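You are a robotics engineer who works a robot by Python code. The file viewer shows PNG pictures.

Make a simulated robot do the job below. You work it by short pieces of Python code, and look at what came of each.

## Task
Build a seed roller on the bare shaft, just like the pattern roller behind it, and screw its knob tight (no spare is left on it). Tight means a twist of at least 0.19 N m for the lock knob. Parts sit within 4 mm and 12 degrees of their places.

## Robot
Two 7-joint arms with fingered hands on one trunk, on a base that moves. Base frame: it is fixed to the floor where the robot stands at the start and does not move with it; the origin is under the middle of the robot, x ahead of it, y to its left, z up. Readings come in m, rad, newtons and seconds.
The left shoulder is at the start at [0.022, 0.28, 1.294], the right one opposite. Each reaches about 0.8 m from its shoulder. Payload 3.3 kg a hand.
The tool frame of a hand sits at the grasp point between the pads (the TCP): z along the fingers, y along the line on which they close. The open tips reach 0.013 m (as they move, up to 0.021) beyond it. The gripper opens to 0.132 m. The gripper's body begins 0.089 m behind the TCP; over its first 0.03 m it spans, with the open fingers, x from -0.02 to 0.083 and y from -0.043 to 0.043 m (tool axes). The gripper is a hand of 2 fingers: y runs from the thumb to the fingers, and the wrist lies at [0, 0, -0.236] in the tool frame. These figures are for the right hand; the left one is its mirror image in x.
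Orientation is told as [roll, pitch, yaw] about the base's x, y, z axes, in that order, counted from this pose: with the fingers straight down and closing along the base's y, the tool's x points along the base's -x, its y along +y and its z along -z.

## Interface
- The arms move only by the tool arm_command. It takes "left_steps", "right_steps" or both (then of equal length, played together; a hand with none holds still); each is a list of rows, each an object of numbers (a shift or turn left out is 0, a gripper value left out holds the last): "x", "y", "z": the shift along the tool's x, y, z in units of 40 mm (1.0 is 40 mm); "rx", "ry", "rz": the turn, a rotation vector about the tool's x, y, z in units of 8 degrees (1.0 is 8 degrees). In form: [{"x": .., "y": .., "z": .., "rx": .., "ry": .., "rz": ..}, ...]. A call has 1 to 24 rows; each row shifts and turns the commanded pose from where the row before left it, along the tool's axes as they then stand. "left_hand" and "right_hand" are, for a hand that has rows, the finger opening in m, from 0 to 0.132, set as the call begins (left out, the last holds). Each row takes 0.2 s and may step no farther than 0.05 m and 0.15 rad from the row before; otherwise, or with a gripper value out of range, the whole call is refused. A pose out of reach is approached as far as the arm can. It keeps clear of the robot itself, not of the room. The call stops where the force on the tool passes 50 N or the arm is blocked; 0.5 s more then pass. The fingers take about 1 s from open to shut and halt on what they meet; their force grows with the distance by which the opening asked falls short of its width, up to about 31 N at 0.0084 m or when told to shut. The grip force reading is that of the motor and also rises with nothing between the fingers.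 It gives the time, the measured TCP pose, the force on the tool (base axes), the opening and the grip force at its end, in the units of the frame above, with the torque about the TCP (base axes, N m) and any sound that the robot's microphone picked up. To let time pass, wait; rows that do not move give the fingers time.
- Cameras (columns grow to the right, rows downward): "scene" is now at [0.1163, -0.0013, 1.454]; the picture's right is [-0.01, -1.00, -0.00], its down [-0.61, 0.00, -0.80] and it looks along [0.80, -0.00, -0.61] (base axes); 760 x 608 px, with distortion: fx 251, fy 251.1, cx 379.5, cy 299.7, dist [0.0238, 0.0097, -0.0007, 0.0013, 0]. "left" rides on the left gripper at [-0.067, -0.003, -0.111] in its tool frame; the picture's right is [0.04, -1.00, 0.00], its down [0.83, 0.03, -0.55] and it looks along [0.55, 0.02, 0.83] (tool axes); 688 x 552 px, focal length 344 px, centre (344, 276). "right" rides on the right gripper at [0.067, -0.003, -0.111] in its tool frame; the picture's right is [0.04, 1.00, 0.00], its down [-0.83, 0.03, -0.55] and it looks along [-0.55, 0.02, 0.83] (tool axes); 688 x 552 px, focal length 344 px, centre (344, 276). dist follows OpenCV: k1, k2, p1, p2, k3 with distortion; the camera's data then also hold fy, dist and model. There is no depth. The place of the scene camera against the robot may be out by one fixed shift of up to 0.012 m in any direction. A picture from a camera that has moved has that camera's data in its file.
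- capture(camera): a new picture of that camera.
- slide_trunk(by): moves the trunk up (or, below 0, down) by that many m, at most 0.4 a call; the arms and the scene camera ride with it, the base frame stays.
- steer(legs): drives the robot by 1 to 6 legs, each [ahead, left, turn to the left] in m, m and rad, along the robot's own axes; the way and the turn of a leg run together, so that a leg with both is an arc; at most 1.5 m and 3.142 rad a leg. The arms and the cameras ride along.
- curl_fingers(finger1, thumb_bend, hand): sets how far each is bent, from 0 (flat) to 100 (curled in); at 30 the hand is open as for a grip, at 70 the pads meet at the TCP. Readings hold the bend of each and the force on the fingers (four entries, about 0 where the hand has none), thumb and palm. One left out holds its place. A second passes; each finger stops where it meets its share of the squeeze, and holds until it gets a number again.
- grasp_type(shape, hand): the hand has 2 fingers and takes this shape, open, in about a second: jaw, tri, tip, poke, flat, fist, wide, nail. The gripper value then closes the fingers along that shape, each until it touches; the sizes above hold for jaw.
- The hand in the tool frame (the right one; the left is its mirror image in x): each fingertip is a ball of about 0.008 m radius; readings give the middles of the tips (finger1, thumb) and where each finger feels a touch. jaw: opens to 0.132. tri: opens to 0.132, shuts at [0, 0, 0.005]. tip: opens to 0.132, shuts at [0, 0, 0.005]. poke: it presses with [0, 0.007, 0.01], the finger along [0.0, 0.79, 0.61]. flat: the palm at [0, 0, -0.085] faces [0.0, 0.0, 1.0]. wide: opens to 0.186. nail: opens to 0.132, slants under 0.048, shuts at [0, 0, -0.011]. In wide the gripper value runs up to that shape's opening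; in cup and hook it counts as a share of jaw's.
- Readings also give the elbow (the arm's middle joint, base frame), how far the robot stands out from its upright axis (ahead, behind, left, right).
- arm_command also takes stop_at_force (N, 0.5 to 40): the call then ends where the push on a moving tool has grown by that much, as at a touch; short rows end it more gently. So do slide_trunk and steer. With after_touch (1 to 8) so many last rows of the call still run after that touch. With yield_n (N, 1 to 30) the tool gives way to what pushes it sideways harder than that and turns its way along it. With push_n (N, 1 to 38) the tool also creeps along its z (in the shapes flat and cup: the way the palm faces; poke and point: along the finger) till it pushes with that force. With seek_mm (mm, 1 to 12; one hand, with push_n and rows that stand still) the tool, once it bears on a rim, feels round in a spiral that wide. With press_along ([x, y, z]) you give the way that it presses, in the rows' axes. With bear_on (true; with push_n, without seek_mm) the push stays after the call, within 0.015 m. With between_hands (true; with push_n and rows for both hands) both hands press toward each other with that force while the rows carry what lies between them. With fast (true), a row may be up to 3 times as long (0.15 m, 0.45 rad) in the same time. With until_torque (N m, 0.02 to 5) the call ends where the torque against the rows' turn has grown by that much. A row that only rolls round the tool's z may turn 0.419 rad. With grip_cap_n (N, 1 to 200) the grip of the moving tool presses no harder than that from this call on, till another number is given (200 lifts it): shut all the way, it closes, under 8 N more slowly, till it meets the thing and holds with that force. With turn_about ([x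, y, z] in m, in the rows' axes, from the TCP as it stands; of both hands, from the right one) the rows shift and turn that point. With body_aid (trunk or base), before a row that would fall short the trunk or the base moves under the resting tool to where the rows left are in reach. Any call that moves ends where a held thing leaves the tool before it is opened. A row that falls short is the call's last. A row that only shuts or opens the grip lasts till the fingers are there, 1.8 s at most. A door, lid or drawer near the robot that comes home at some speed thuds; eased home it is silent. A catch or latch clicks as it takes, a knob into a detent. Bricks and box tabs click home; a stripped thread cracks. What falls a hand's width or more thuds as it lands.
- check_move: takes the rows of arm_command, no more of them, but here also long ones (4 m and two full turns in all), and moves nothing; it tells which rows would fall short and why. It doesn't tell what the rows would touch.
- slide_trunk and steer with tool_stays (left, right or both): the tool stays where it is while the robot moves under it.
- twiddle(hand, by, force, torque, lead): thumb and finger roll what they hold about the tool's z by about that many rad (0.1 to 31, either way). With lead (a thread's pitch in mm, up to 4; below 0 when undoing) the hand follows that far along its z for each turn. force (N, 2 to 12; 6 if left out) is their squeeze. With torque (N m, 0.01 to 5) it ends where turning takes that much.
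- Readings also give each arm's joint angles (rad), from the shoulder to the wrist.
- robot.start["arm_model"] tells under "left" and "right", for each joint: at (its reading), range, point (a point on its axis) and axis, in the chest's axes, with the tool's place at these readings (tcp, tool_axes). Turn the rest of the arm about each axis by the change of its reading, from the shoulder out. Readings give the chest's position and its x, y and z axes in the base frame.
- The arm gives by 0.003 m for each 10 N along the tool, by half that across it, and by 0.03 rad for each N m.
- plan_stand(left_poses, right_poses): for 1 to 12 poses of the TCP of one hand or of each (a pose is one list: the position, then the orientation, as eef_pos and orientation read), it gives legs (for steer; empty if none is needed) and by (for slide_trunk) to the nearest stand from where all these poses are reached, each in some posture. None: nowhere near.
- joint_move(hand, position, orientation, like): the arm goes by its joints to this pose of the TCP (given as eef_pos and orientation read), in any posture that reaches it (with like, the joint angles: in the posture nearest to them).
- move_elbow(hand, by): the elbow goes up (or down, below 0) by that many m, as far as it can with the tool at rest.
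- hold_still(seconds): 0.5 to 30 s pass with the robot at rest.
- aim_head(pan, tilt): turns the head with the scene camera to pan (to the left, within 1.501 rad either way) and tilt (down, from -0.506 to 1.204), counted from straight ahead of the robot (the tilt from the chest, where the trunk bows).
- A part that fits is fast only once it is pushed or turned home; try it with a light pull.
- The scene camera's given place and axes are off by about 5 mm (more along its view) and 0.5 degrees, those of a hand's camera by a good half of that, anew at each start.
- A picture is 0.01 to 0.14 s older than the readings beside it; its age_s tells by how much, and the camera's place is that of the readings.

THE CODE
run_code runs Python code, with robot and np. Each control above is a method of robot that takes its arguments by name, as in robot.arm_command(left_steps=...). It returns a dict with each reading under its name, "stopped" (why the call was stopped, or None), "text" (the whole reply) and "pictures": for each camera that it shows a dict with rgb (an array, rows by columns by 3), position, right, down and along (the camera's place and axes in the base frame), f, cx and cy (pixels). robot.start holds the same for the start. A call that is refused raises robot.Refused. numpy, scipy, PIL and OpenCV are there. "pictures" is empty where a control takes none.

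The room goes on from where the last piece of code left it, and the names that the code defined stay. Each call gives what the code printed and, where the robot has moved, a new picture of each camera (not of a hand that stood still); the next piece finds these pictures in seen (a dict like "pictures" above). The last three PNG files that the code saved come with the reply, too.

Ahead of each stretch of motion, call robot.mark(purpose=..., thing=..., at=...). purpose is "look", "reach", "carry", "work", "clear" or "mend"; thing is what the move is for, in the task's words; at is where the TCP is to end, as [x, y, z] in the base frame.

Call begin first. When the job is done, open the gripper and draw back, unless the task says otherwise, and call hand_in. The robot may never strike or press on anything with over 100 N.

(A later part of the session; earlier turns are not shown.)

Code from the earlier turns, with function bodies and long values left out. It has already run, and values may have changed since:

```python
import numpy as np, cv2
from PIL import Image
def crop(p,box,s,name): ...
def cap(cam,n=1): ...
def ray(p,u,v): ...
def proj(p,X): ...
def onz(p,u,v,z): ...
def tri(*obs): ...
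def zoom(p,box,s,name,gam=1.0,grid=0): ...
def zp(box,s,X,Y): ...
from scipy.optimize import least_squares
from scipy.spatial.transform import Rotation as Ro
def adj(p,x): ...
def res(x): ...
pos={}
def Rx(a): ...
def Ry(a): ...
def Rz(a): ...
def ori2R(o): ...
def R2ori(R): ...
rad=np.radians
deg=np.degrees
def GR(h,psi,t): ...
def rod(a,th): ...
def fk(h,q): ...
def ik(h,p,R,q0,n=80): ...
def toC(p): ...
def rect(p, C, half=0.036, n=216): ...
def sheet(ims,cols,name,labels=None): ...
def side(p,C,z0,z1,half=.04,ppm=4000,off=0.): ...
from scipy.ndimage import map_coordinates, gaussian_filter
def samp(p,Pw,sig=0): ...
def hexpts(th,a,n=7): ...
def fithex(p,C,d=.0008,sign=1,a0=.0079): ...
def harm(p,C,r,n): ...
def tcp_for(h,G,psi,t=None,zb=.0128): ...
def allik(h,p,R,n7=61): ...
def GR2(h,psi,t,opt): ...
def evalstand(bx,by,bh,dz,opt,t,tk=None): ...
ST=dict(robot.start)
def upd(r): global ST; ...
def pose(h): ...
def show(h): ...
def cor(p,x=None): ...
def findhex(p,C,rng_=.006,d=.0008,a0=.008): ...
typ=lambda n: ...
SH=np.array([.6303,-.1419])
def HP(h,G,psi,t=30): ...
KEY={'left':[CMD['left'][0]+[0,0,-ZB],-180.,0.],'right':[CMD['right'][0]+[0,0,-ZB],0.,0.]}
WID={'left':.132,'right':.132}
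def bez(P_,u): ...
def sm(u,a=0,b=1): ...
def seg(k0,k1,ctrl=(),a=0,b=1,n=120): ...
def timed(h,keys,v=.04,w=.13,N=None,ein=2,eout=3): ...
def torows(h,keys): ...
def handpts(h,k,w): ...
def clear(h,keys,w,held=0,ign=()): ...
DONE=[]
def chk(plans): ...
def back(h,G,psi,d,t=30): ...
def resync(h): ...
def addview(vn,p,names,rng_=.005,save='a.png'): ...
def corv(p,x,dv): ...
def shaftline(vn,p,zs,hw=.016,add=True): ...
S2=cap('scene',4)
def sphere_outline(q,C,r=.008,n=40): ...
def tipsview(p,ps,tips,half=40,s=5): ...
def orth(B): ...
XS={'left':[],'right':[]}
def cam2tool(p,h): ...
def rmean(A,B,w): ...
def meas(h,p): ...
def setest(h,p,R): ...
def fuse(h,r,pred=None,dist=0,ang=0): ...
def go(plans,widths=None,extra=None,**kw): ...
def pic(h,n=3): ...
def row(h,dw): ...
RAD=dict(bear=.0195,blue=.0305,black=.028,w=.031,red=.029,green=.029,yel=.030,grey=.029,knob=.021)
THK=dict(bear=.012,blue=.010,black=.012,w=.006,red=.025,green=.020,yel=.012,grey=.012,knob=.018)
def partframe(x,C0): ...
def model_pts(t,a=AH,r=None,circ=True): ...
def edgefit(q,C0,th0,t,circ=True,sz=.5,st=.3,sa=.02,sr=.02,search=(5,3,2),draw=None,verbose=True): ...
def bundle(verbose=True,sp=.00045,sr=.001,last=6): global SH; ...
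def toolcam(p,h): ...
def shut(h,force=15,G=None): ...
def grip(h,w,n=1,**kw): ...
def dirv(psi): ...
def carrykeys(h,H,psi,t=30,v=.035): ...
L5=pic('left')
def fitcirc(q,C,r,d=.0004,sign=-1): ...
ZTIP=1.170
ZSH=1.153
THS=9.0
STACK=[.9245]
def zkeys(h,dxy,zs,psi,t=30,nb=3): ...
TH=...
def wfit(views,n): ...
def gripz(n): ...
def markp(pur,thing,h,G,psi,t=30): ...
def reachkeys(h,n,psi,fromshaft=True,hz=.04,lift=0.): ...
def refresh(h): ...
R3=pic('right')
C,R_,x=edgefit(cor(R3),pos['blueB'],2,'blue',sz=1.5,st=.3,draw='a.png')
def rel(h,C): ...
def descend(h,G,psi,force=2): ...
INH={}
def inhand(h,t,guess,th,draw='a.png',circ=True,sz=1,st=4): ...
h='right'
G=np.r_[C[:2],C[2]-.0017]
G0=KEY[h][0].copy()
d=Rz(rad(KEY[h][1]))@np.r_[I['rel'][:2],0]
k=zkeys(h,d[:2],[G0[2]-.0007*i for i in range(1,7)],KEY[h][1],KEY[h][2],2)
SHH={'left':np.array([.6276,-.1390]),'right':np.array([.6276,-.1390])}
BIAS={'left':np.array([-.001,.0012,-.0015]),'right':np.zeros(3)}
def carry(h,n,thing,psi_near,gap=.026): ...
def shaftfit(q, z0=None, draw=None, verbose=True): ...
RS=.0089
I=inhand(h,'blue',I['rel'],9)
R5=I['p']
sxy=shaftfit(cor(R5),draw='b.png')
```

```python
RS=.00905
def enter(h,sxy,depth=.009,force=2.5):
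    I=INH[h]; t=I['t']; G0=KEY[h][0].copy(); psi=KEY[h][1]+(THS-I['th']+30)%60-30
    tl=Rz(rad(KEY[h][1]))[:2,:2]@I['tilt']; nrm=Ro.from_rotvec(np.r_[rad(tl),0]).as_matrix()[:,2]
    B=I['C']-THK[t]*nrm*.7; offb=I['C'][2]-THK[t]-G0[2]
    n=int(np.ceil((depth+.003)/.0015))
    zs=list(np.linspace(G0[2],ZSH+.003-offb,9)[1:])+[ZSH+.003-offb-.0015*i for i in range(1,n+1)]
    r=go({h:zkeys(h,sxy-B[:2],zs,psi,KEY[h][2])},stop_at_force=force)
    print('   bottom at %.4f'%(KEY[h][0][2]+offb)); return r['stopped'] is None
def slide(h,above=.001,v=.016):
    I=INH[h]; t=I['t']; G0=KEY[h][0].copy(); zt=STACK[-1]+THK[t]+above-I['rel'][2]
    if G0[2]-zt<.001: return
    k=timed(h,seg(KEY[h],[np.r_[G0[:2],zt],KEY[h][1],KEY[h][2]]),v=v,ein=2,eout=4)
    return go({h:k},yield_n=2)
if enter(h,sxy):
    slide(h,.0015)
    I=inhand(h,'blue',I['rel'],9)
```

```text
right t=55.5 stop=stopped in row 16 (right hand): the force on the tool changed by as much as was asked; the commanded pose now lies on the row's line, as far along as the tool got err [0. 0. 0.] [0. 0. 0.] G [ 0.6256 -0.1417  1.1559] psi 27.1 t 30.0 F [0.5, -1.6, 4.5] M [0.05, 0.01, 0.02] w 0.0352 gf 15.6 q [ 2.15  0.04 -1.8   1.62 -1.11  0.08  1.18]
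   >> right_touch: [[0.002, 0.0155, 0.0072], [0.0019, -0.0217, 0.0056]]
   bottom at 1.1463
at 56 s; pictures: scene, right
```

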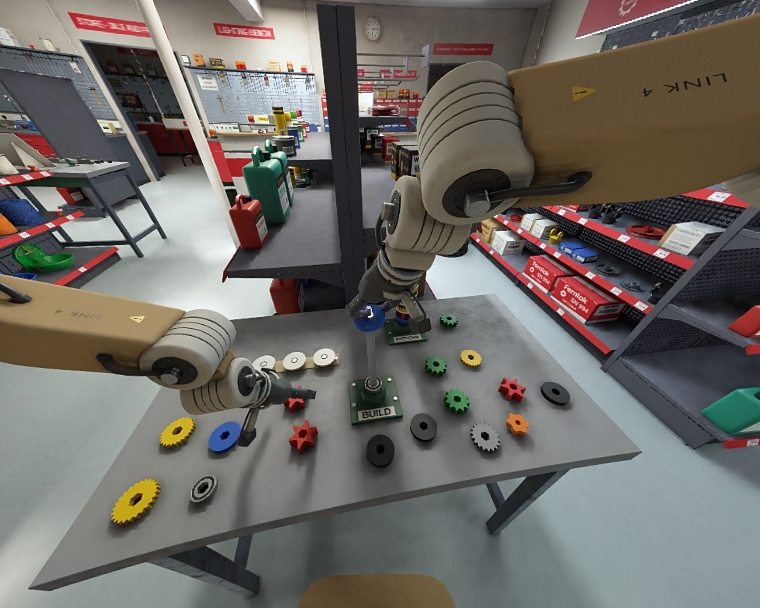

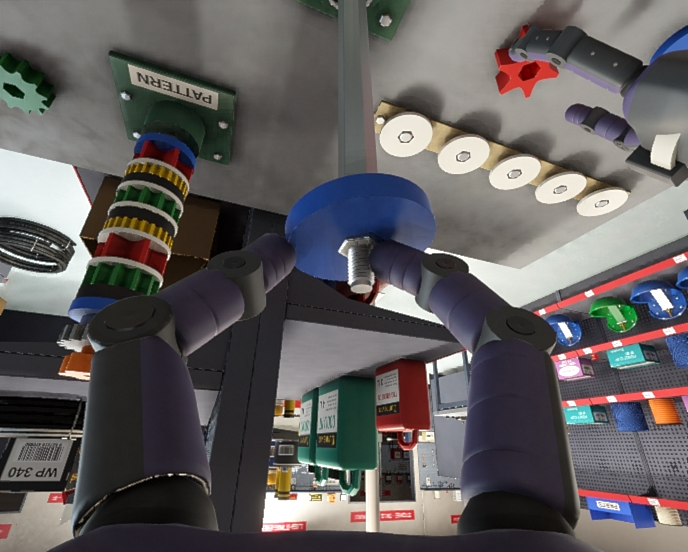

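```python
R6=pic('right'); S6=pic('scene')
zoom(R6,(260,140,470,320),5,'a.png',.7,10)
Image.fromarray(np.hstack([zoom(S2,(335,280,415,430),6,None,.8,10),zoom(S6,(335,280,415,430),6,None,.8,10)])).save('b.png')
q=cor(R6); print(proj(q,np.r_[SH,ZTIP]),proj(q,np.r_[SH,1.05]),proj(q,np.r_[SH,.98]))
for n in('w1','w2','w5','greenC'): print(n,proj(q,pos[n]))
for k_ in('right_fingertips','right_finger forces','right_bend','right_touch'): print(k_,ST[k_])
qs=cor(S6); print(proj(qs,np.r_[SH,ZTIP]),proj(qs,np.r_[SH,.939]))
```

```text
[[339.9287 289.3808]] [[346.0002  87.0238]] [[348.1652  14.8646]]
w1 [[406.5513 137.2076]]
w2 [[463.2315 157.7081]]
w5 [[601.6102 204.0459]]
greenC [[13.4705 91.0362]]
right_fingertips [[-0.0004, 0.0193, 0.0034], [0.0, -0.0259, 0.0032]]
right_finger forces [10.1, 0.0, 0.1, 0.0, 11.7, 0.0]
right_bend [64.0, 58.0]
right_touch [[0.002, 0.0155, 0.0072], [0.0019, -0.0217, 0.0056]]
[[371.506  305.3878]] [[372.9469 382.4209]]
at 56 s; pictures: a.png, b.png
```

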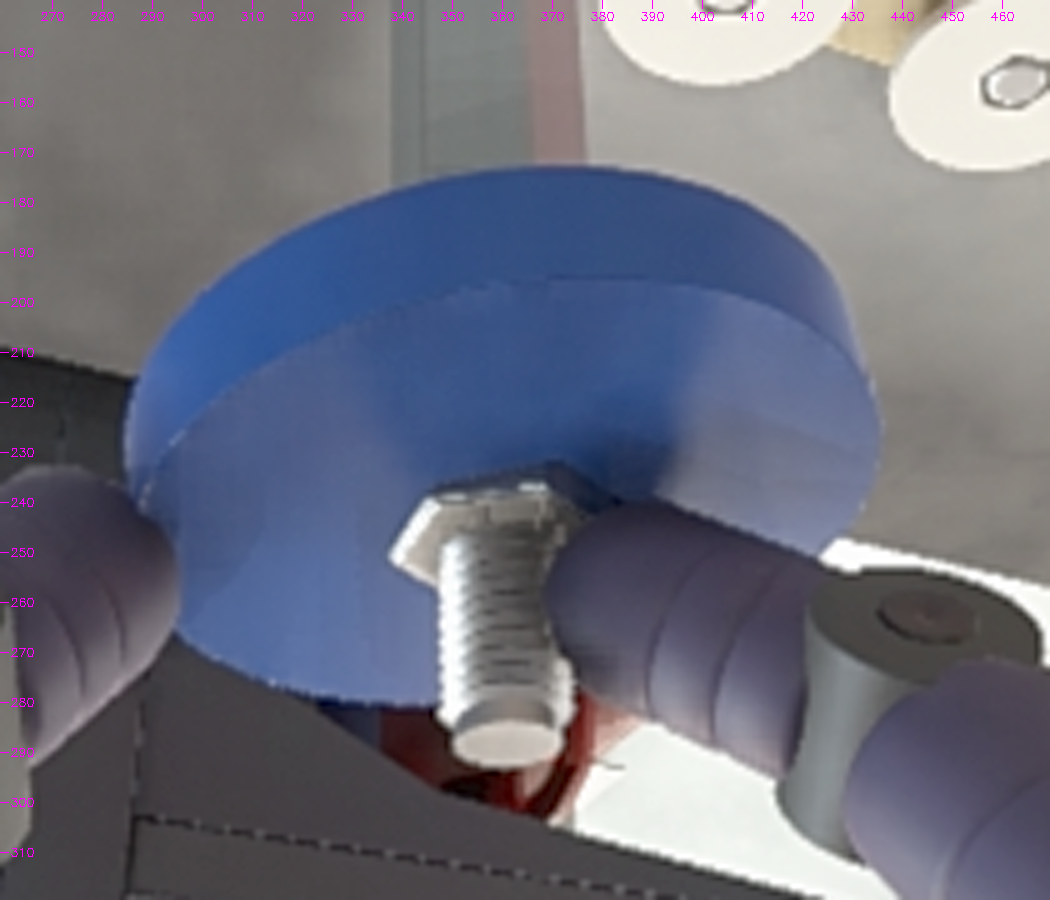

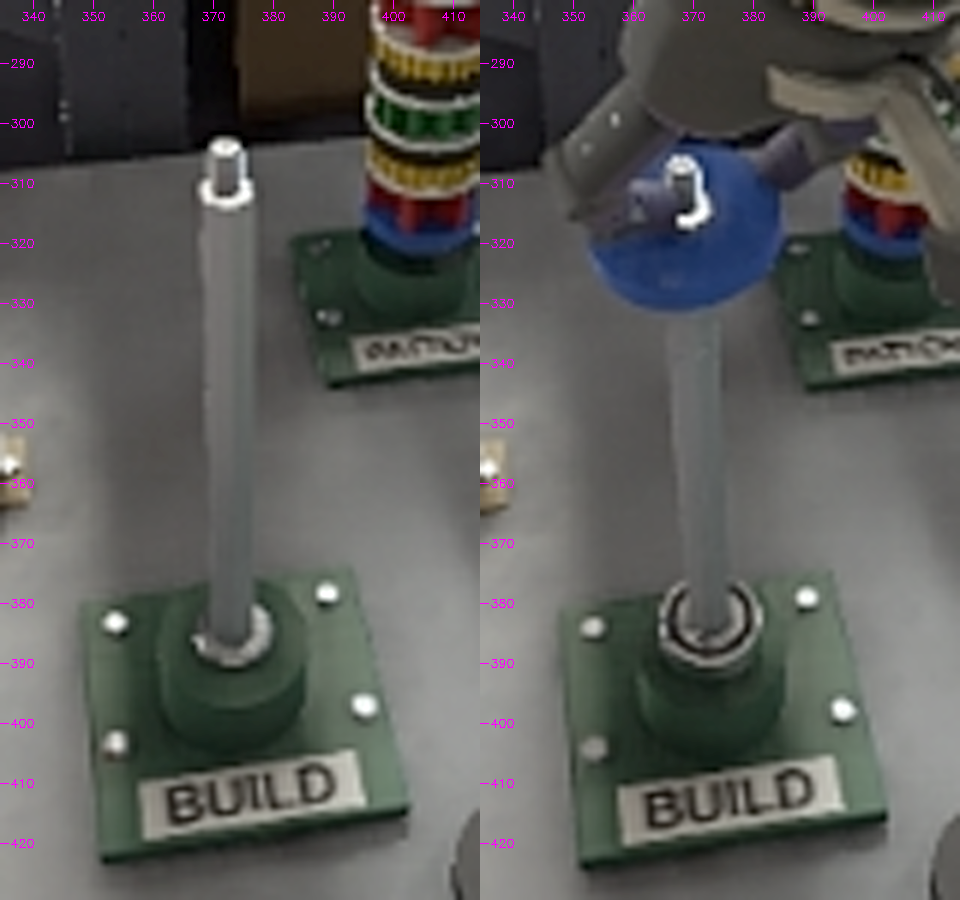

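```python
lat=np.r_[-np.sin(rad(KEY[h][1])),np.cos(rad(KEY[h][1]))]
markp('mend','blue disc',h,np.r_[KEY[h][0][:2]-lat*.006,.953],KEY[h][1])
G0=KEY[h][0].copy()
k=zkeys(h,-lat*.007+dirv(KEY[h][1])[:2]*.003,[G0[2]-z for z in(0,.001,.003,.006,.009,.012)],KEY[h][1],30,3)
go({h:k},stop_at_force=8,grip_cap_n=4)
print(ST['right_fingertips'],ST['right_finger forces'])
R7=pic('right'); zoom(R7,(240,120,470,340),4,'a.png',.7,10)
```

```text
right t=57.1 stop=stopped in row 6 (right hand): the force on the tool changed by as much as was asked; the commanded pose now lies on the row's line, as far along as the tool got err [0. 0. 0.] [0. 0. 0.] G [ 0.6326 -0.145   1.1541] psi 27.1 t 30.1 F [-1.1, -0.5, -0.4] M [-0.01, 0.0, 0.03] w 0.0293 gf 3.8 q [ 2.14  0.05 -1.8   1.61 -1.11  0.08  1.16]
   >> right_touch: [[0.0024, 0.011, 0.0047], -]
[[-0.0001, 0.0175, 0.0035], [0.0003, -0.0209, 0.0038]] [0.4, 0.1, 0.1, 0.0, 0.0, 0.0]
at 57 s; pictures: scene, right, a.png
```

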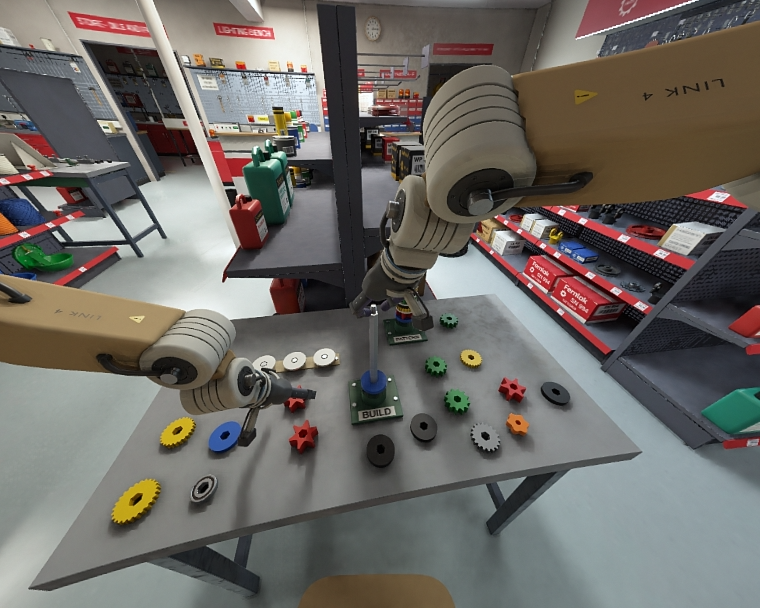

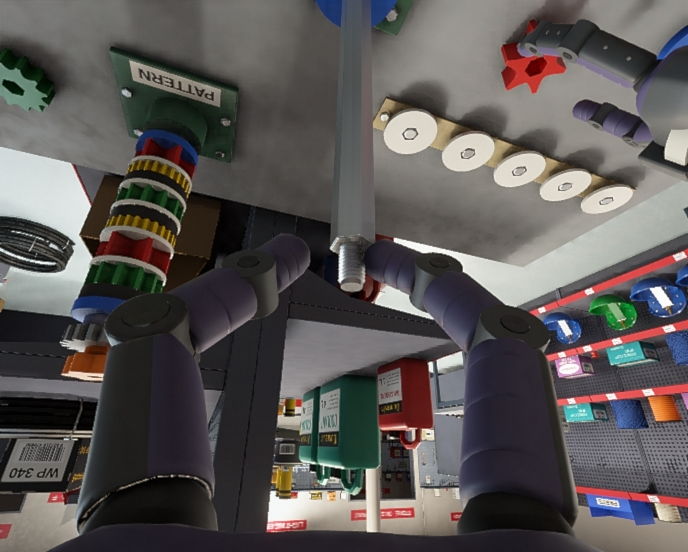

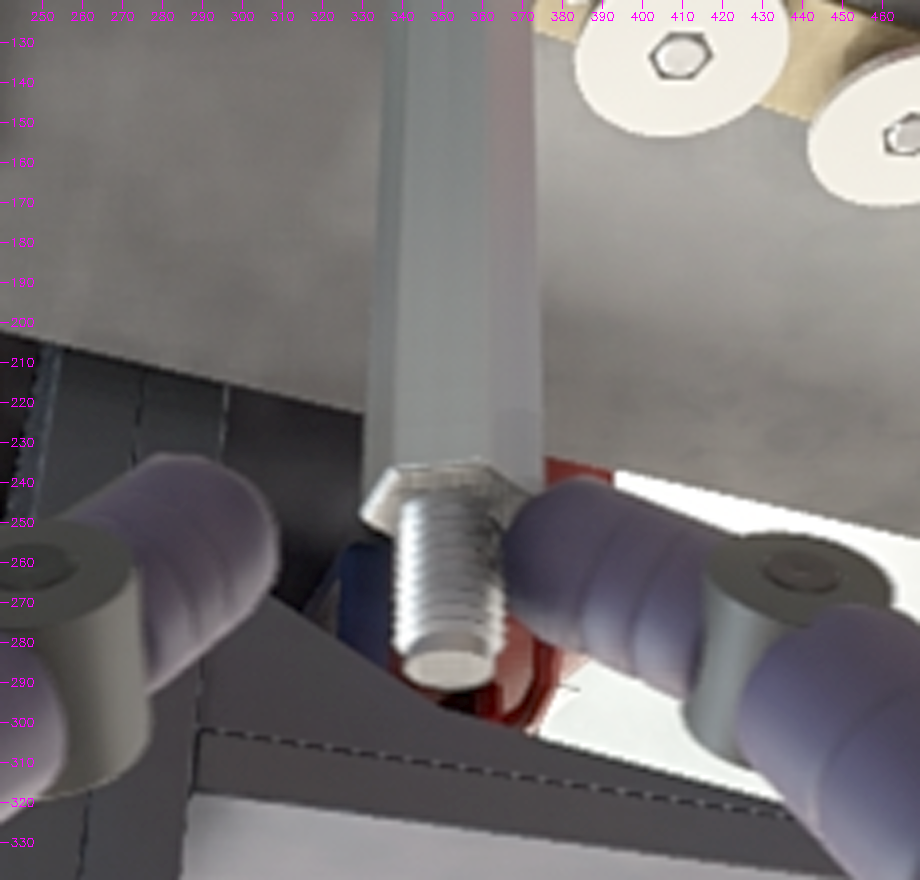

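```python
print([l for l in ST['text'].split('\n') if not l.startswith(('left','right'))])
S7=pic('scene'); zoom(S7,(335,280,415,430),7,'b.png',.8,10)
PRI={'bear':(.8920,.0004)}
addview('R3',R3,['yelC','greenC'],save=None)
q=cor(R5); shaftline('R5',R5,[1.07,1.10,1.135])
L8=pic('left'); refresh('left'); L8=pic('left'); addview('L8',L8,['redB'],save=None)
# white discs: bore centres from the right camera's view at the shaft
nm=bundle()
print(np.mean(XS['left'],0)*1e3,len(XS['left']),np.mean(XS['right'],0)*1e3,len(XS['right']))
ims=[]
for n in('w1','w2','w3','w4','w5'):
    ob=[]
    for p in(R5,R7,L8,S2):
        if p is L8 and n not in('w1','w2'): continue
        q=cor(p); C,r_,sc_=fitcirc(q,pos[n]-[0,0,.0015],.0062,d=.0006); ob.append((q,*proj(q,C)[0]))
    print(n,tri(*ob),pos[n])
    ims.append(rect(cor(R7),pos[n]-[0,0,.0015],n=260))
ims+=[rect(cor(L8),pos[n]-[0,0,.0015],n=260) for n in('w1','w2')]
sheet(ims,5,'a.png')
```

```text
['time: 57.1', 'trunk travel left (down, up): [-0.576, 0.185]', 'robot x, y, heading: [0.1602, -0.1438, 0.0]', 'stands out: [0.494, 0.306, 0.459, 0.338]', 'chest position: [0.1664, -0.1414, 1.2937]', 'chest axes: [[0.9999, 0.0003, -0.0113], [-0.0003, 1.0, -0.0009], [0.0113, 0.0009, 0.9999]]', 'head pan, tilt: [-0.005, 0.648]', "stopped in row 6 (right hand): the force on the tool changed by as much as was asked; the commanded pose now lies on the row's line, as far along as the tool got"]
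yelC [ 0.1 -1.   0. ] th 44.2 a 8.23 sc 61
greenC [ 0.1 -0.1  0. ] th 42.2 a 8.15 sc 16
R5 [(1.07, -1.15, 17.7, 17.0, 1.4), (1.1, -1.15, 17.7, 17.0, 2.3), (1.135, 0.05, 16.1, 17.0, 2.7)]
redB [1.1 0.3 0. ] th 21.9 a 8.28 sc 87
scene [4.5 5.1 2.1 0.7 7.7 0.9] +- [0.9 1.1 0.9 1.7 1.4 1.3]
left [-2.5  2.3  4.3 -4.7  2.1  4.5] +- [0.4 0.5 0.6 1.2 1.4 1.2]
right [ 3.3 -0.5 -0.7 -1.4  0.4 -1.6] +- [0.7 0.7 0.8 1.4 1.3 1.4]
SH [ 0.6278 -0.1387] +- [0.5  0.43] z {'bear': 0.8922, 'black': 0.8922, 'blue': 0.89, 'green': 0.9003, 'grey': 0.8922, 'red': 0.9052, 'tip': 1.1686, 'yel': 0.8922} +- 0.39 cost 45.5
S2 9 rms 0.1 dv [-0.1  0.1  0.2  0.2 -0.1 -0.5] [] []
L3 1 rms 0.06 dv [ 0.8  0.4  0.1 -0.1  0.2  0.4] [] [ 0.06 -0.28]
L5 7 rms 0.1 dv [-0.2 -0.1  0.3  0.5 -0.8  0.2] [] [-0.3   0.17  0.29]
R3 3 rms 0.07 dv [-0.3 -0.2 -0.  -0.   0.2  0.1] [] []
L8 1 rms 0.06 dv [-0.2 -0.3 -0.3 -0.1  0.1 -0. ] [] []
R5 0 rms 0.0 dv [-0.1  0.3  0.   0.7  0.3  0. ] [] [-0.21 -0.26  0.88]
[ 0.4868  0.2334  1.1343  1.5932  0.6308 -0.0759] 10 [-0.0644 -0.6027 -0.0863  1.3424  1.1822  0.6883] 9
w1 (array([ 0.7391, -0.0005,  0.9006]), [0.0005, 0.0003, 0.0002, 0.0004]) [ 0.7355 -0.0006  0.9042]
w2 (array([0.7271, 0.0783, 0.9007]), [0.0004, 0.0004, 0.0004, 0.0004]) [0.7251 0.0786 0.9042]
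w3 (array([0.715 , 0.1577, 0.9005]), [0.0004, 0.0004, 0.0002]) [0.7121 0.157  0.9042]
w4 (array([0.7026, 0.2362, 0.9009]), [0.0001, 0.0001, 0.0001]) [0.6995 0.2355 0.9042]
w5 (array([0.6906, 0.3153, 0.901 ]), [0.0004, 0.0004, 0.0001]) [0.6884 0.3145 0.9042]
at 59 s; pictures: b.png, a.png
```

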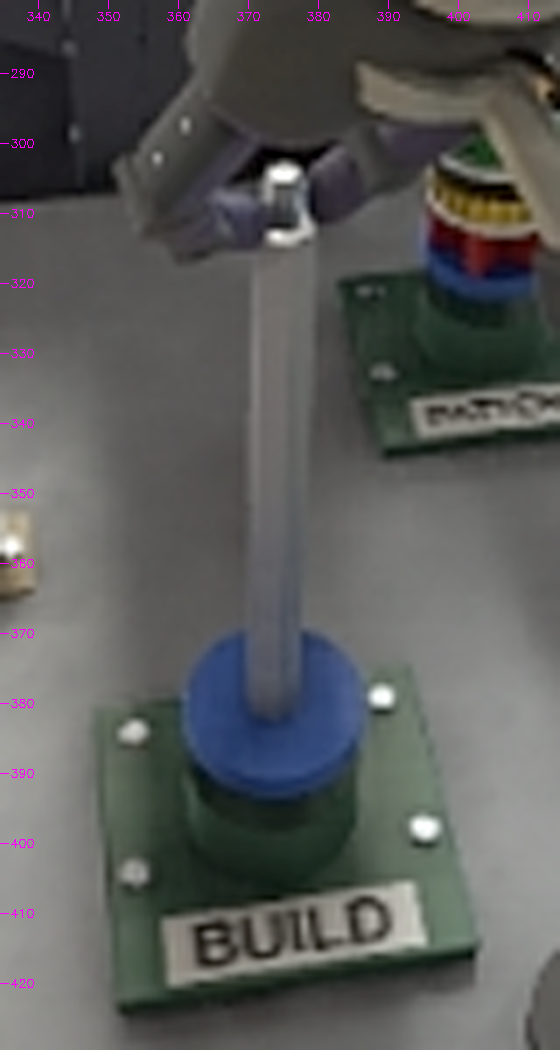

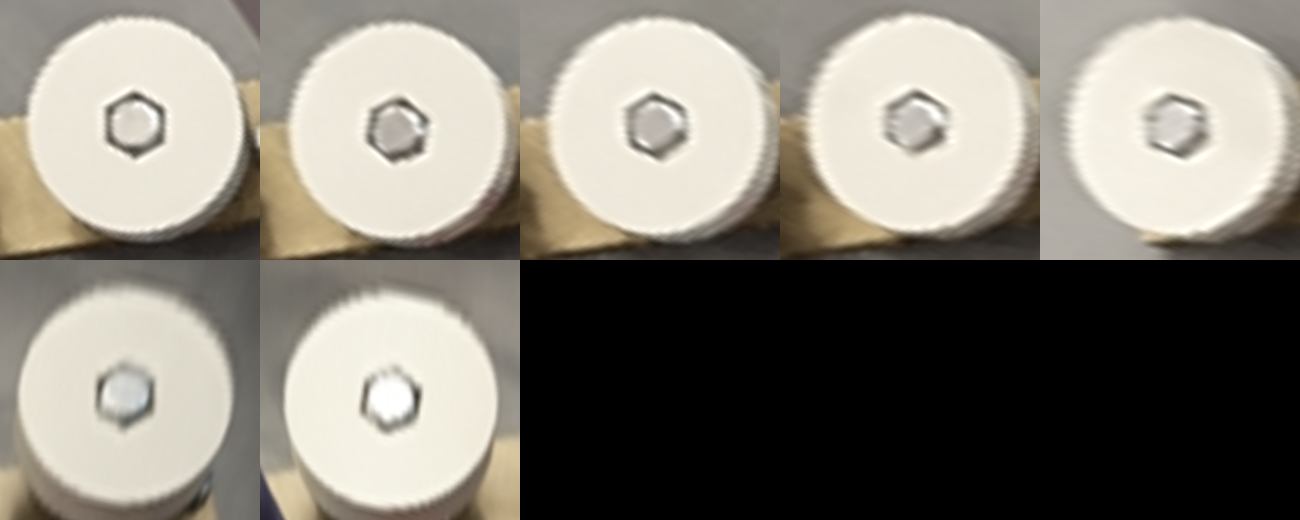

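```python
ZT=.880; ZTIP=1.1686; ZSH=1.1516; STACK=[.926,.938,.948]
for n,P_ in zip(('w1','w2','w3','w4','w5'),([.7391,-.0005],[.7271,.0783],[.715,.1577],[.7026,.2362],[.6906,.3153])): pos[n]=np.r_[P_,.9007]
TH.update(w1=59,w2=52,w3=6,w4=0,w5=9); THK['w']=.005; RAD['w']=.030
pos['knob']=np.array([.5525,-.4534,.902])
def gripz(n):
    t=typ(n); return pos[n][2]-{'red':.009,'green':.008,'w':.0028}[t] if t in('red','green','w') else ZT+.0092
h='right'; markp('clear','blue disc',h,*KEY[h]); grip(h,.076)
k,G=reachkeys(h,'yelC',7.5); print(len(k),clear(h,k,.076))
markp('reach','yellow wheel',h,G,7.5); go({h:k})
h='left'; refresh(h); L9=pic(h)
C,R_,x=edgefit(cor(L9),pos['redB'],22.5,'red',circ=False,sz=.5,st=.2,draw='a.png')
print(harm(cor(L9),C,.022,6),rel(h,C))
Image.fromarray(rect(cor(L9),C,n=720)).save('b.png')
```

```text
right t=59.6 None err [-0.  -0.4  0.1] w 0.0741 gf 0.1 F [-0.7, -0.6, -0.3] tips [[-0.0001, 0.046, 0.0045], [-0.0004, -0.0457, 0.0047]] [0.1, 0.1, 0.1, 0.0, 0.1, 0.1]
15 {}
right t=63.2 stop=None err [-0.1 -1.5 -0.1] [-0.27 -0.13  0.53] G [ 0.7285 -0.4151  0.9291] psi 8.0 t 30.1 F [-0.1, 0.2, 0.4] M [0.01, 0.01, -0.03] w 0.0743 gf 0.0 q [ 1.65  0.56 -2.13  1.44 -0.67 -0.25  0.73]
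red C [0.6168 0.0471 0.9048] d [-0.5  -0.77 -0.35] tilt [-0.   0.1] th 22.1 a 8.07 r 29.00 med|e| 0.07 n 54
(np.float64(52.5), np.float64(28.1)) [ 0.0106  0.0007 -0.0311]
at 63 s; pictures: scene, right, a.png, b.png
```

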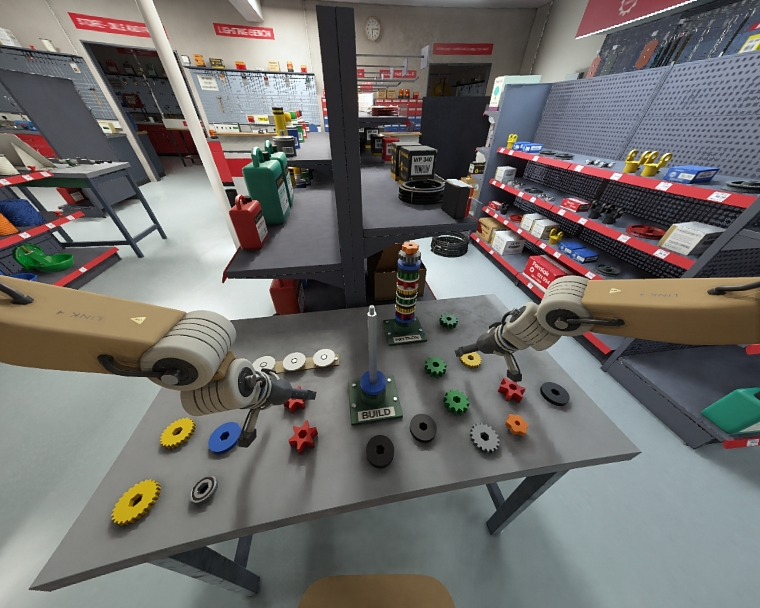

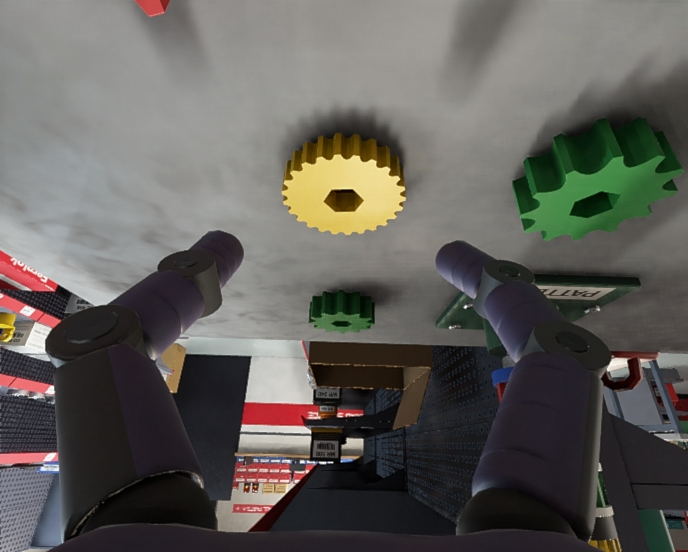

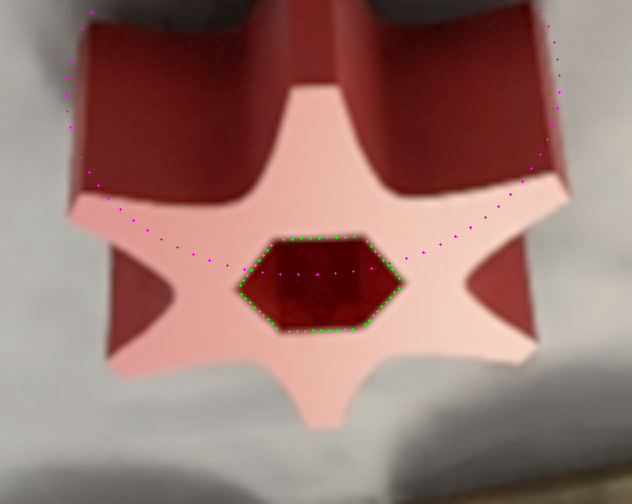

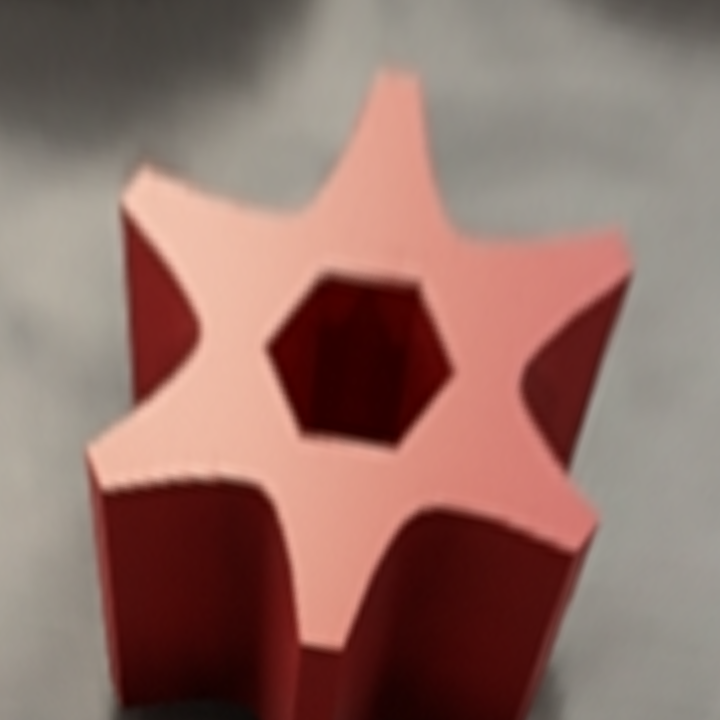

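```python
def descend_free(h,G,psi):
    k=timed(h,seg(KEY[h],[G,psi,30],[G+[0,0,.022]]),v=.012,ein=1,eout=2)
    return go({h:k})
G=C-[0,0,.010]; psi=x[5]-30
markp('reach','red star wheel',h,G,psi)
descend_free(h,G,psi)
I=inhand(h,'red',[0,0,.010],22.1,circ=False,sz=.5,st=.3)
if np.abs(I['rel'][:2]).max()<.002:
    grip(h,0.,grip_cap_n=12); print(ST.get('left_touch'))
    I=inhand(h,'red',I['rel'],22.1,circ=False,sz=.5,st=2)
```

```text
left t=64.9 stop=None err [ 1.6  0.4 -1.2] [-0.   -0.27  0.03] G [0.6178 0.0473 0.8941] psi -7.8 t 30.3 F [-0.7, -0.6, -0.5] M [0.0, -0.03, 0.01] w 0.0770 gf 0.0 q [ 1.58  0.45 -2.15  1.86 -0.8  -0.65  1.14]
red C [0.6174 0.0476 0.9043] d [-0.43  0.29  0.21] tilt [0.  0.3] th 22.3 a 8.08 r 29.00 med|e| 0.10 n 54
   in hand [-0.5  0.2 10.2] tilt roll,pitch [-0.   0.3]
left t=68.0 None err [ 1.  -0.  -0.7] w 0.0304 gf 12.1 F [-0.6, 1.0, 0.2] tips [[-0.0006, 0.0229, 0.005], [0.0003, -0.0236, 0.0044]] [11.6, 0.1, 0.0, 0.0, 11.3, 0.0]
[[-0.0003, 0.0183, 0.0068], [-0.0003, -0.0174, 0.0031]]
red C [0.6168 0.0473 0.9048] d [-1.01 -0.33  0.77] tilt [ 0.5 -0.5] th 23.9 a 8.09 r 29.00 med|e| 0.11 n 54
   in hand [-1.4 -0.2 11. ] tilt roll,pitch [ 0.6 -0.4]
at 68 s; pictures: scene, left, a.png
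```

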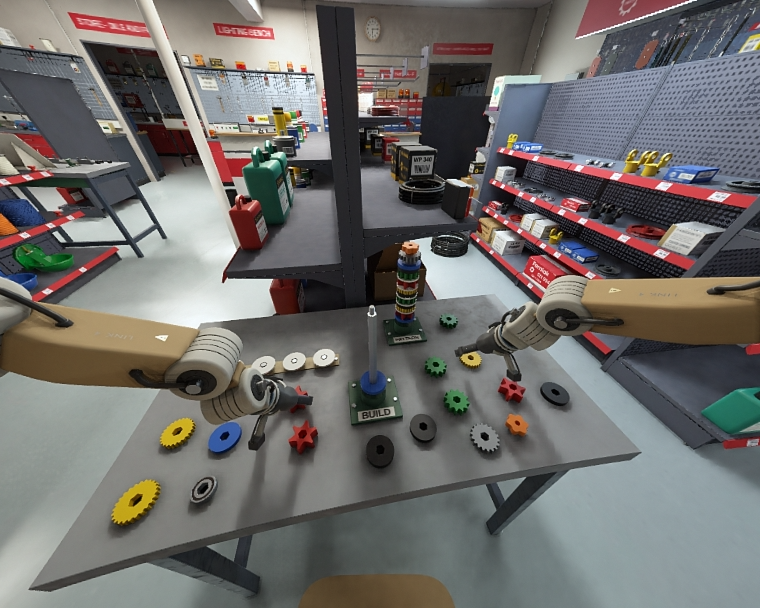

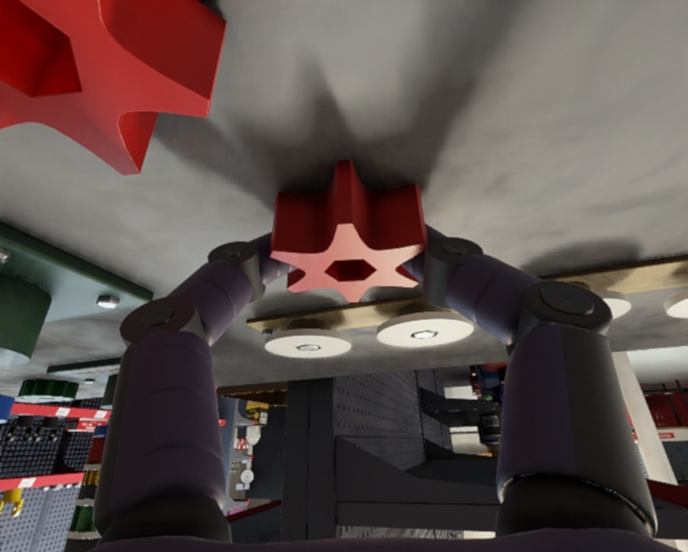

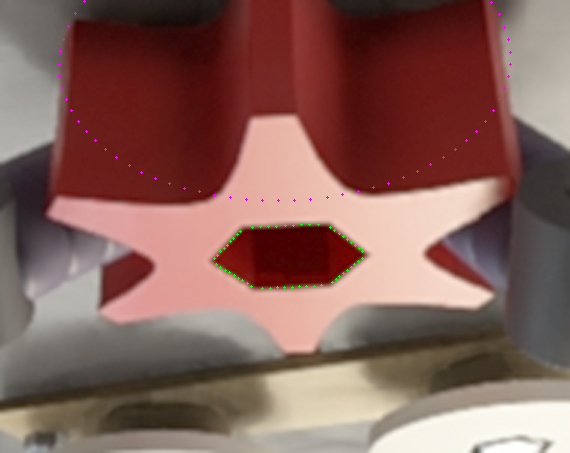

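```python
BIAS['left']=np.array([-.001,.001,-.0005])
carry('left','redB','red star wheel',-25,gap=.022)
I=inhand(h,'red',I['rel'],9,circ=False,sz=.4,st=2)
sxy=shaftfit(cor(I['p']),draw='b.png'); print((sxy-I['C'][:2])*1e3)
```

```text
16 psi -22.7 {}
left t=72.3 stop=None err [-1.   1.6  1.5] [ 0.12  0.13 -0.26] G [ 0.629  -0.1388  1.2066] psi -22.9 t 29.8 F [0.7, 0.7, -0.4] M [-0.01, 0.01, -0.02] w 0.0304 gf 11.9 q [ 2.26  0.02 -1.77  1.53 -1.19  0.21  1.2 ]
   >> left_touch: [[-0.0001, 0.0184, 0.0057], [-0.0001, -0.0164, 0.003]]
red C [ 0.6273 -0.1383  1.2179] d [-0.28  0.17  0.31] tilt [ 0.5 -0.5] th 8.9 a 8.09 r 29.00 med|e| 0.07 n 54
   in hand [-1.7 -0.2 11.3] tilt roll,pitch [ 0.6 -0.3]
shaft [ 0.6286 -0.1388] R 9.14 th 8.5 dz 0.00 n 48
[ 1.3044 -0.4809]
at 72 s; pictures: scene, left, a.png, b.png
```

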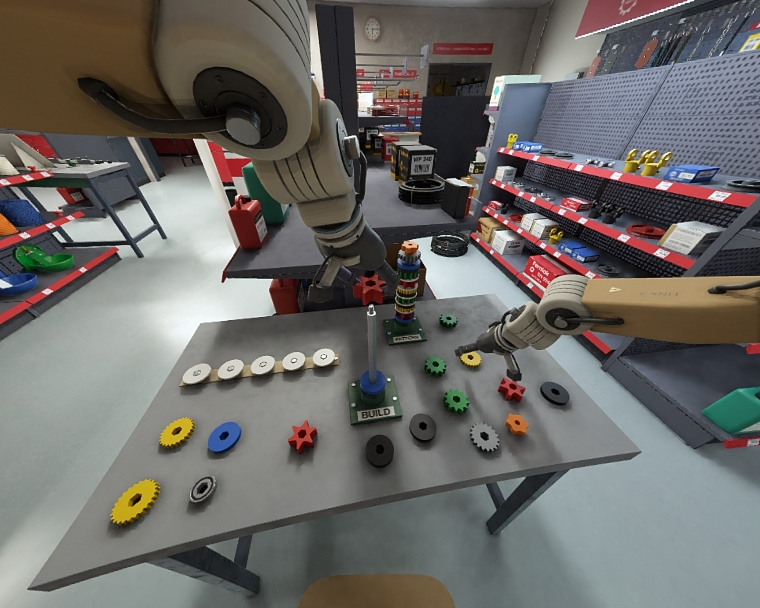

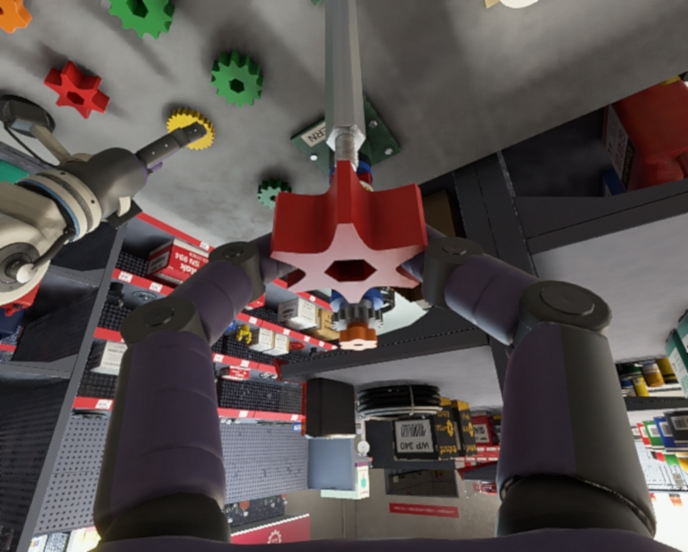

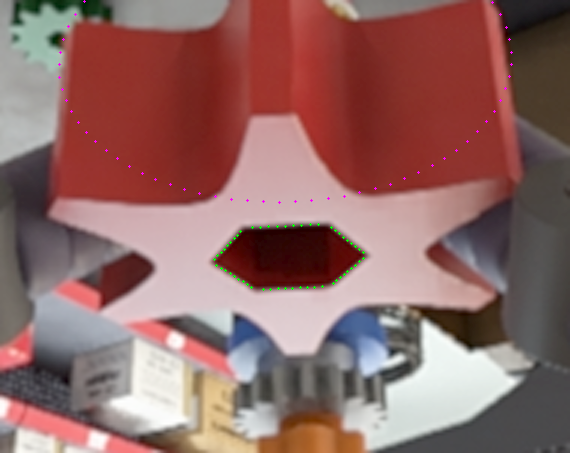

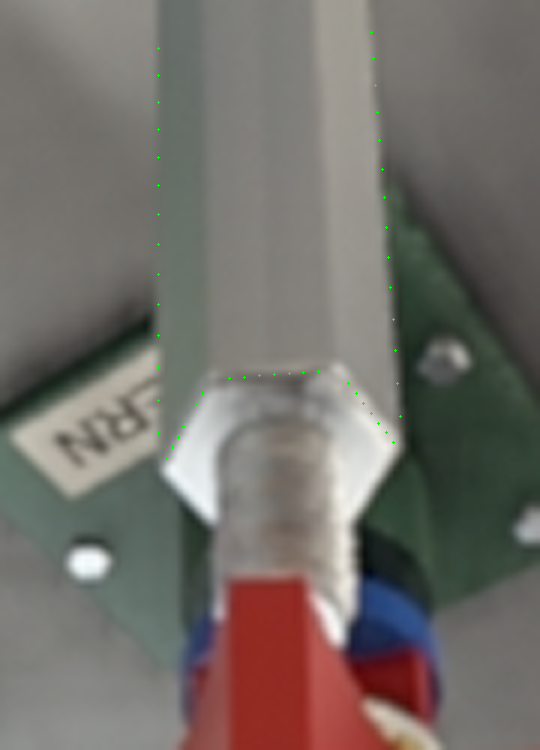

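```python
def blend(h,sxy): return .5*np.array(sxy)+.5*SHH[h]
if enter(h,blend(h,sxy)+[0,.0003]):
    slide(h,.001)
    I=inhand(h,'red',I['rel'],9,circ=False,sz=.4,st=2)
```

```text
left t=75.9 stop=None err [ 1.4 -0.1  0.4] [ 0.06 -0.08 -0.12] G [ 0.6305 -0.1393  1.1566] psi -22.9 t 29.9 F [-0.4, -1.1, -1.1] M [-0.03, 0.05, 0.0] w 0.0304 gf 12.2 q [ 2.16  0.02 -1.8   1.6  -1.14  0.08  1.24]
   >> left_touch: [[0.0001, 0.018, 0.0051], [0.0001, -0.0174, 0.003]]
   bottom at 1.1429
left t=79.4 stop=None err [-0.6 -0.8  0.5] [ 0.04 -0.02 -0.1 ] G [ 0.63   -0.1401  0.9632] psi -23.0 t 29.9 F [-2.2, 0.8, 1.3] M [0.0, 0.02, -0.01] w 0.0305 gf 12.0 q [ 1.72 -0.04 -2.01  1.57 -0.93 -0.35  1.18]
   >> left_touch: [[-0.0006, 0.0176, 0.0055], [-0.0002, -0.016, 0.0027]]
red C [ 0.6274 -0.1394  0.9747] d [-0.9   0.13  0.2 ] tilt [-0.7  0.9] th 10.2 a 8.08 r 29.00 med|e| 0.16 n 30
   in hand [-2.6 -0.4 11.5] tilt roll,pitch [-1.   0.5]
at 79 s; pictures: scene, left, a.png
```

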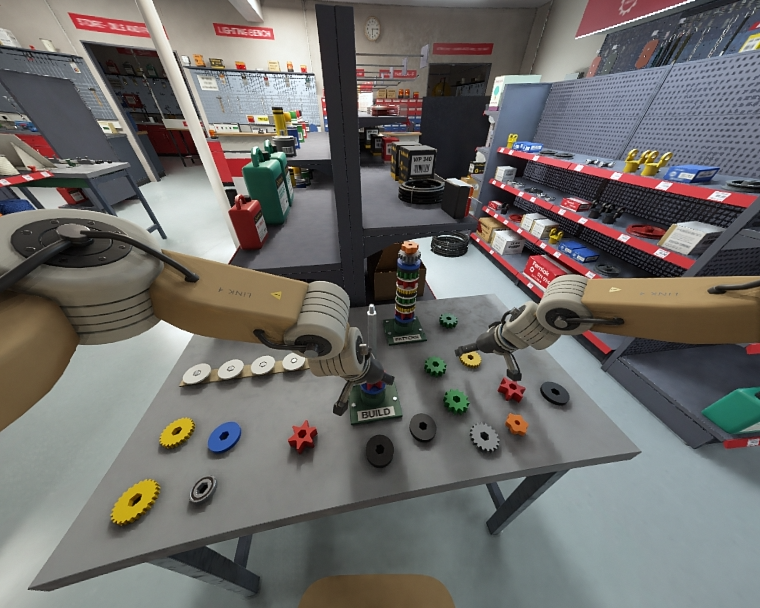

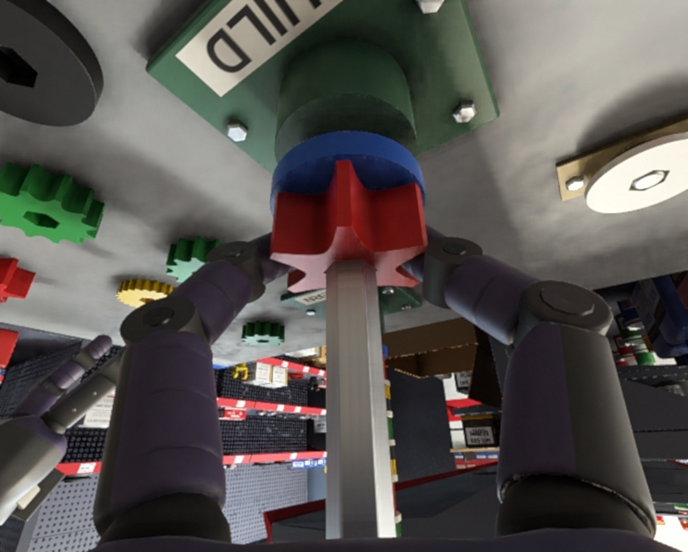

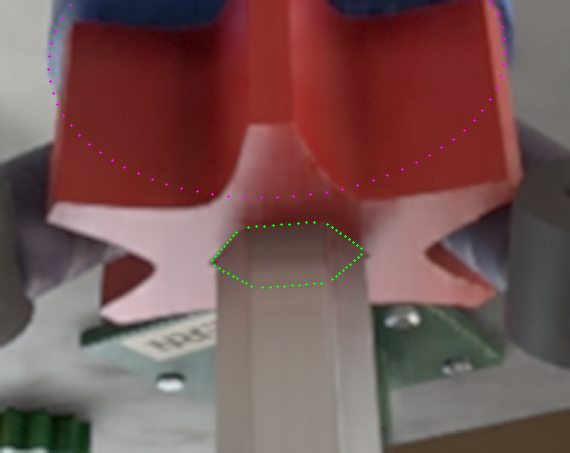

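```python
def release_to(h,thing,nxt,nthing,psi,w=.076,lift=0.,hz=.04):
    t=INH[h]['t']; markp('clear',thing,h,*KEY[h]); grip(h,max(w,.072 if t!='bear' else .058)); STACK.append(STACK[-1]+THK[t])
    k,G=reachkeys(h,nxt,psi,lift=lift,hz=hz); c=clear(h,k[1:],w); print(len(k),c,'stack',STACK[-1])
    if c and min(c.values())<.002: raise RuntimeError('too close')
    markp('reach',nthing,h,G,psi); go({h:k},{h:w} if abs(w-WID[h])>.003 else None)
release_to('left','red star wheel','w1','white disc',-45)
L10=pic(h)
C,R_,x=edgefit(cor(L10),pos['w1'],59,'w',sz=.7,st=.3,sa=.2,sr=.6,draw='a.png'); print(rel(h,C))
zoom(L10,(260,110,440,260),6,'b.png',1.3,10)
```

```text
left t=80.6 None err [ 0.2 -0.3 -0.1] w 0.0761 gf 0.1 F [-0.7, 0.3, -1.1] tips [[0.0002, 0.046, 0.0059], [-0.0002, -0.0469, 0.0051]] [0.0, 0.0, 0.1, 0.2, 0.1, 0.0]
11 {'stack': 0.011} stack 0.973
left t=83.3 stop=None err [-0.1  4.2 -1.1] [-0.27  0.32  0.35] G [0.7305 0.0122 0.9368] psi -44.7 t 30.0 F [-0.4, 0.4, -0.2] M [-0.04, 0.01, 0.0] w 0.0760 gf 0.1 q [ 1.63  0.38 -2.13  1.23 -0.54  0.14  0.21]
w C [ 0.7377 -0.0004  0.9008] d [-1.39  0.11  0.13] tilt [-0.   0.1] th 59.3 a 8.19 r 30.04 med|e| 0.10 n 125
[ 0.0139 -0.0039 -0.036 ]
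at 83 s; pictures: scene, left, a.png, b.png
```

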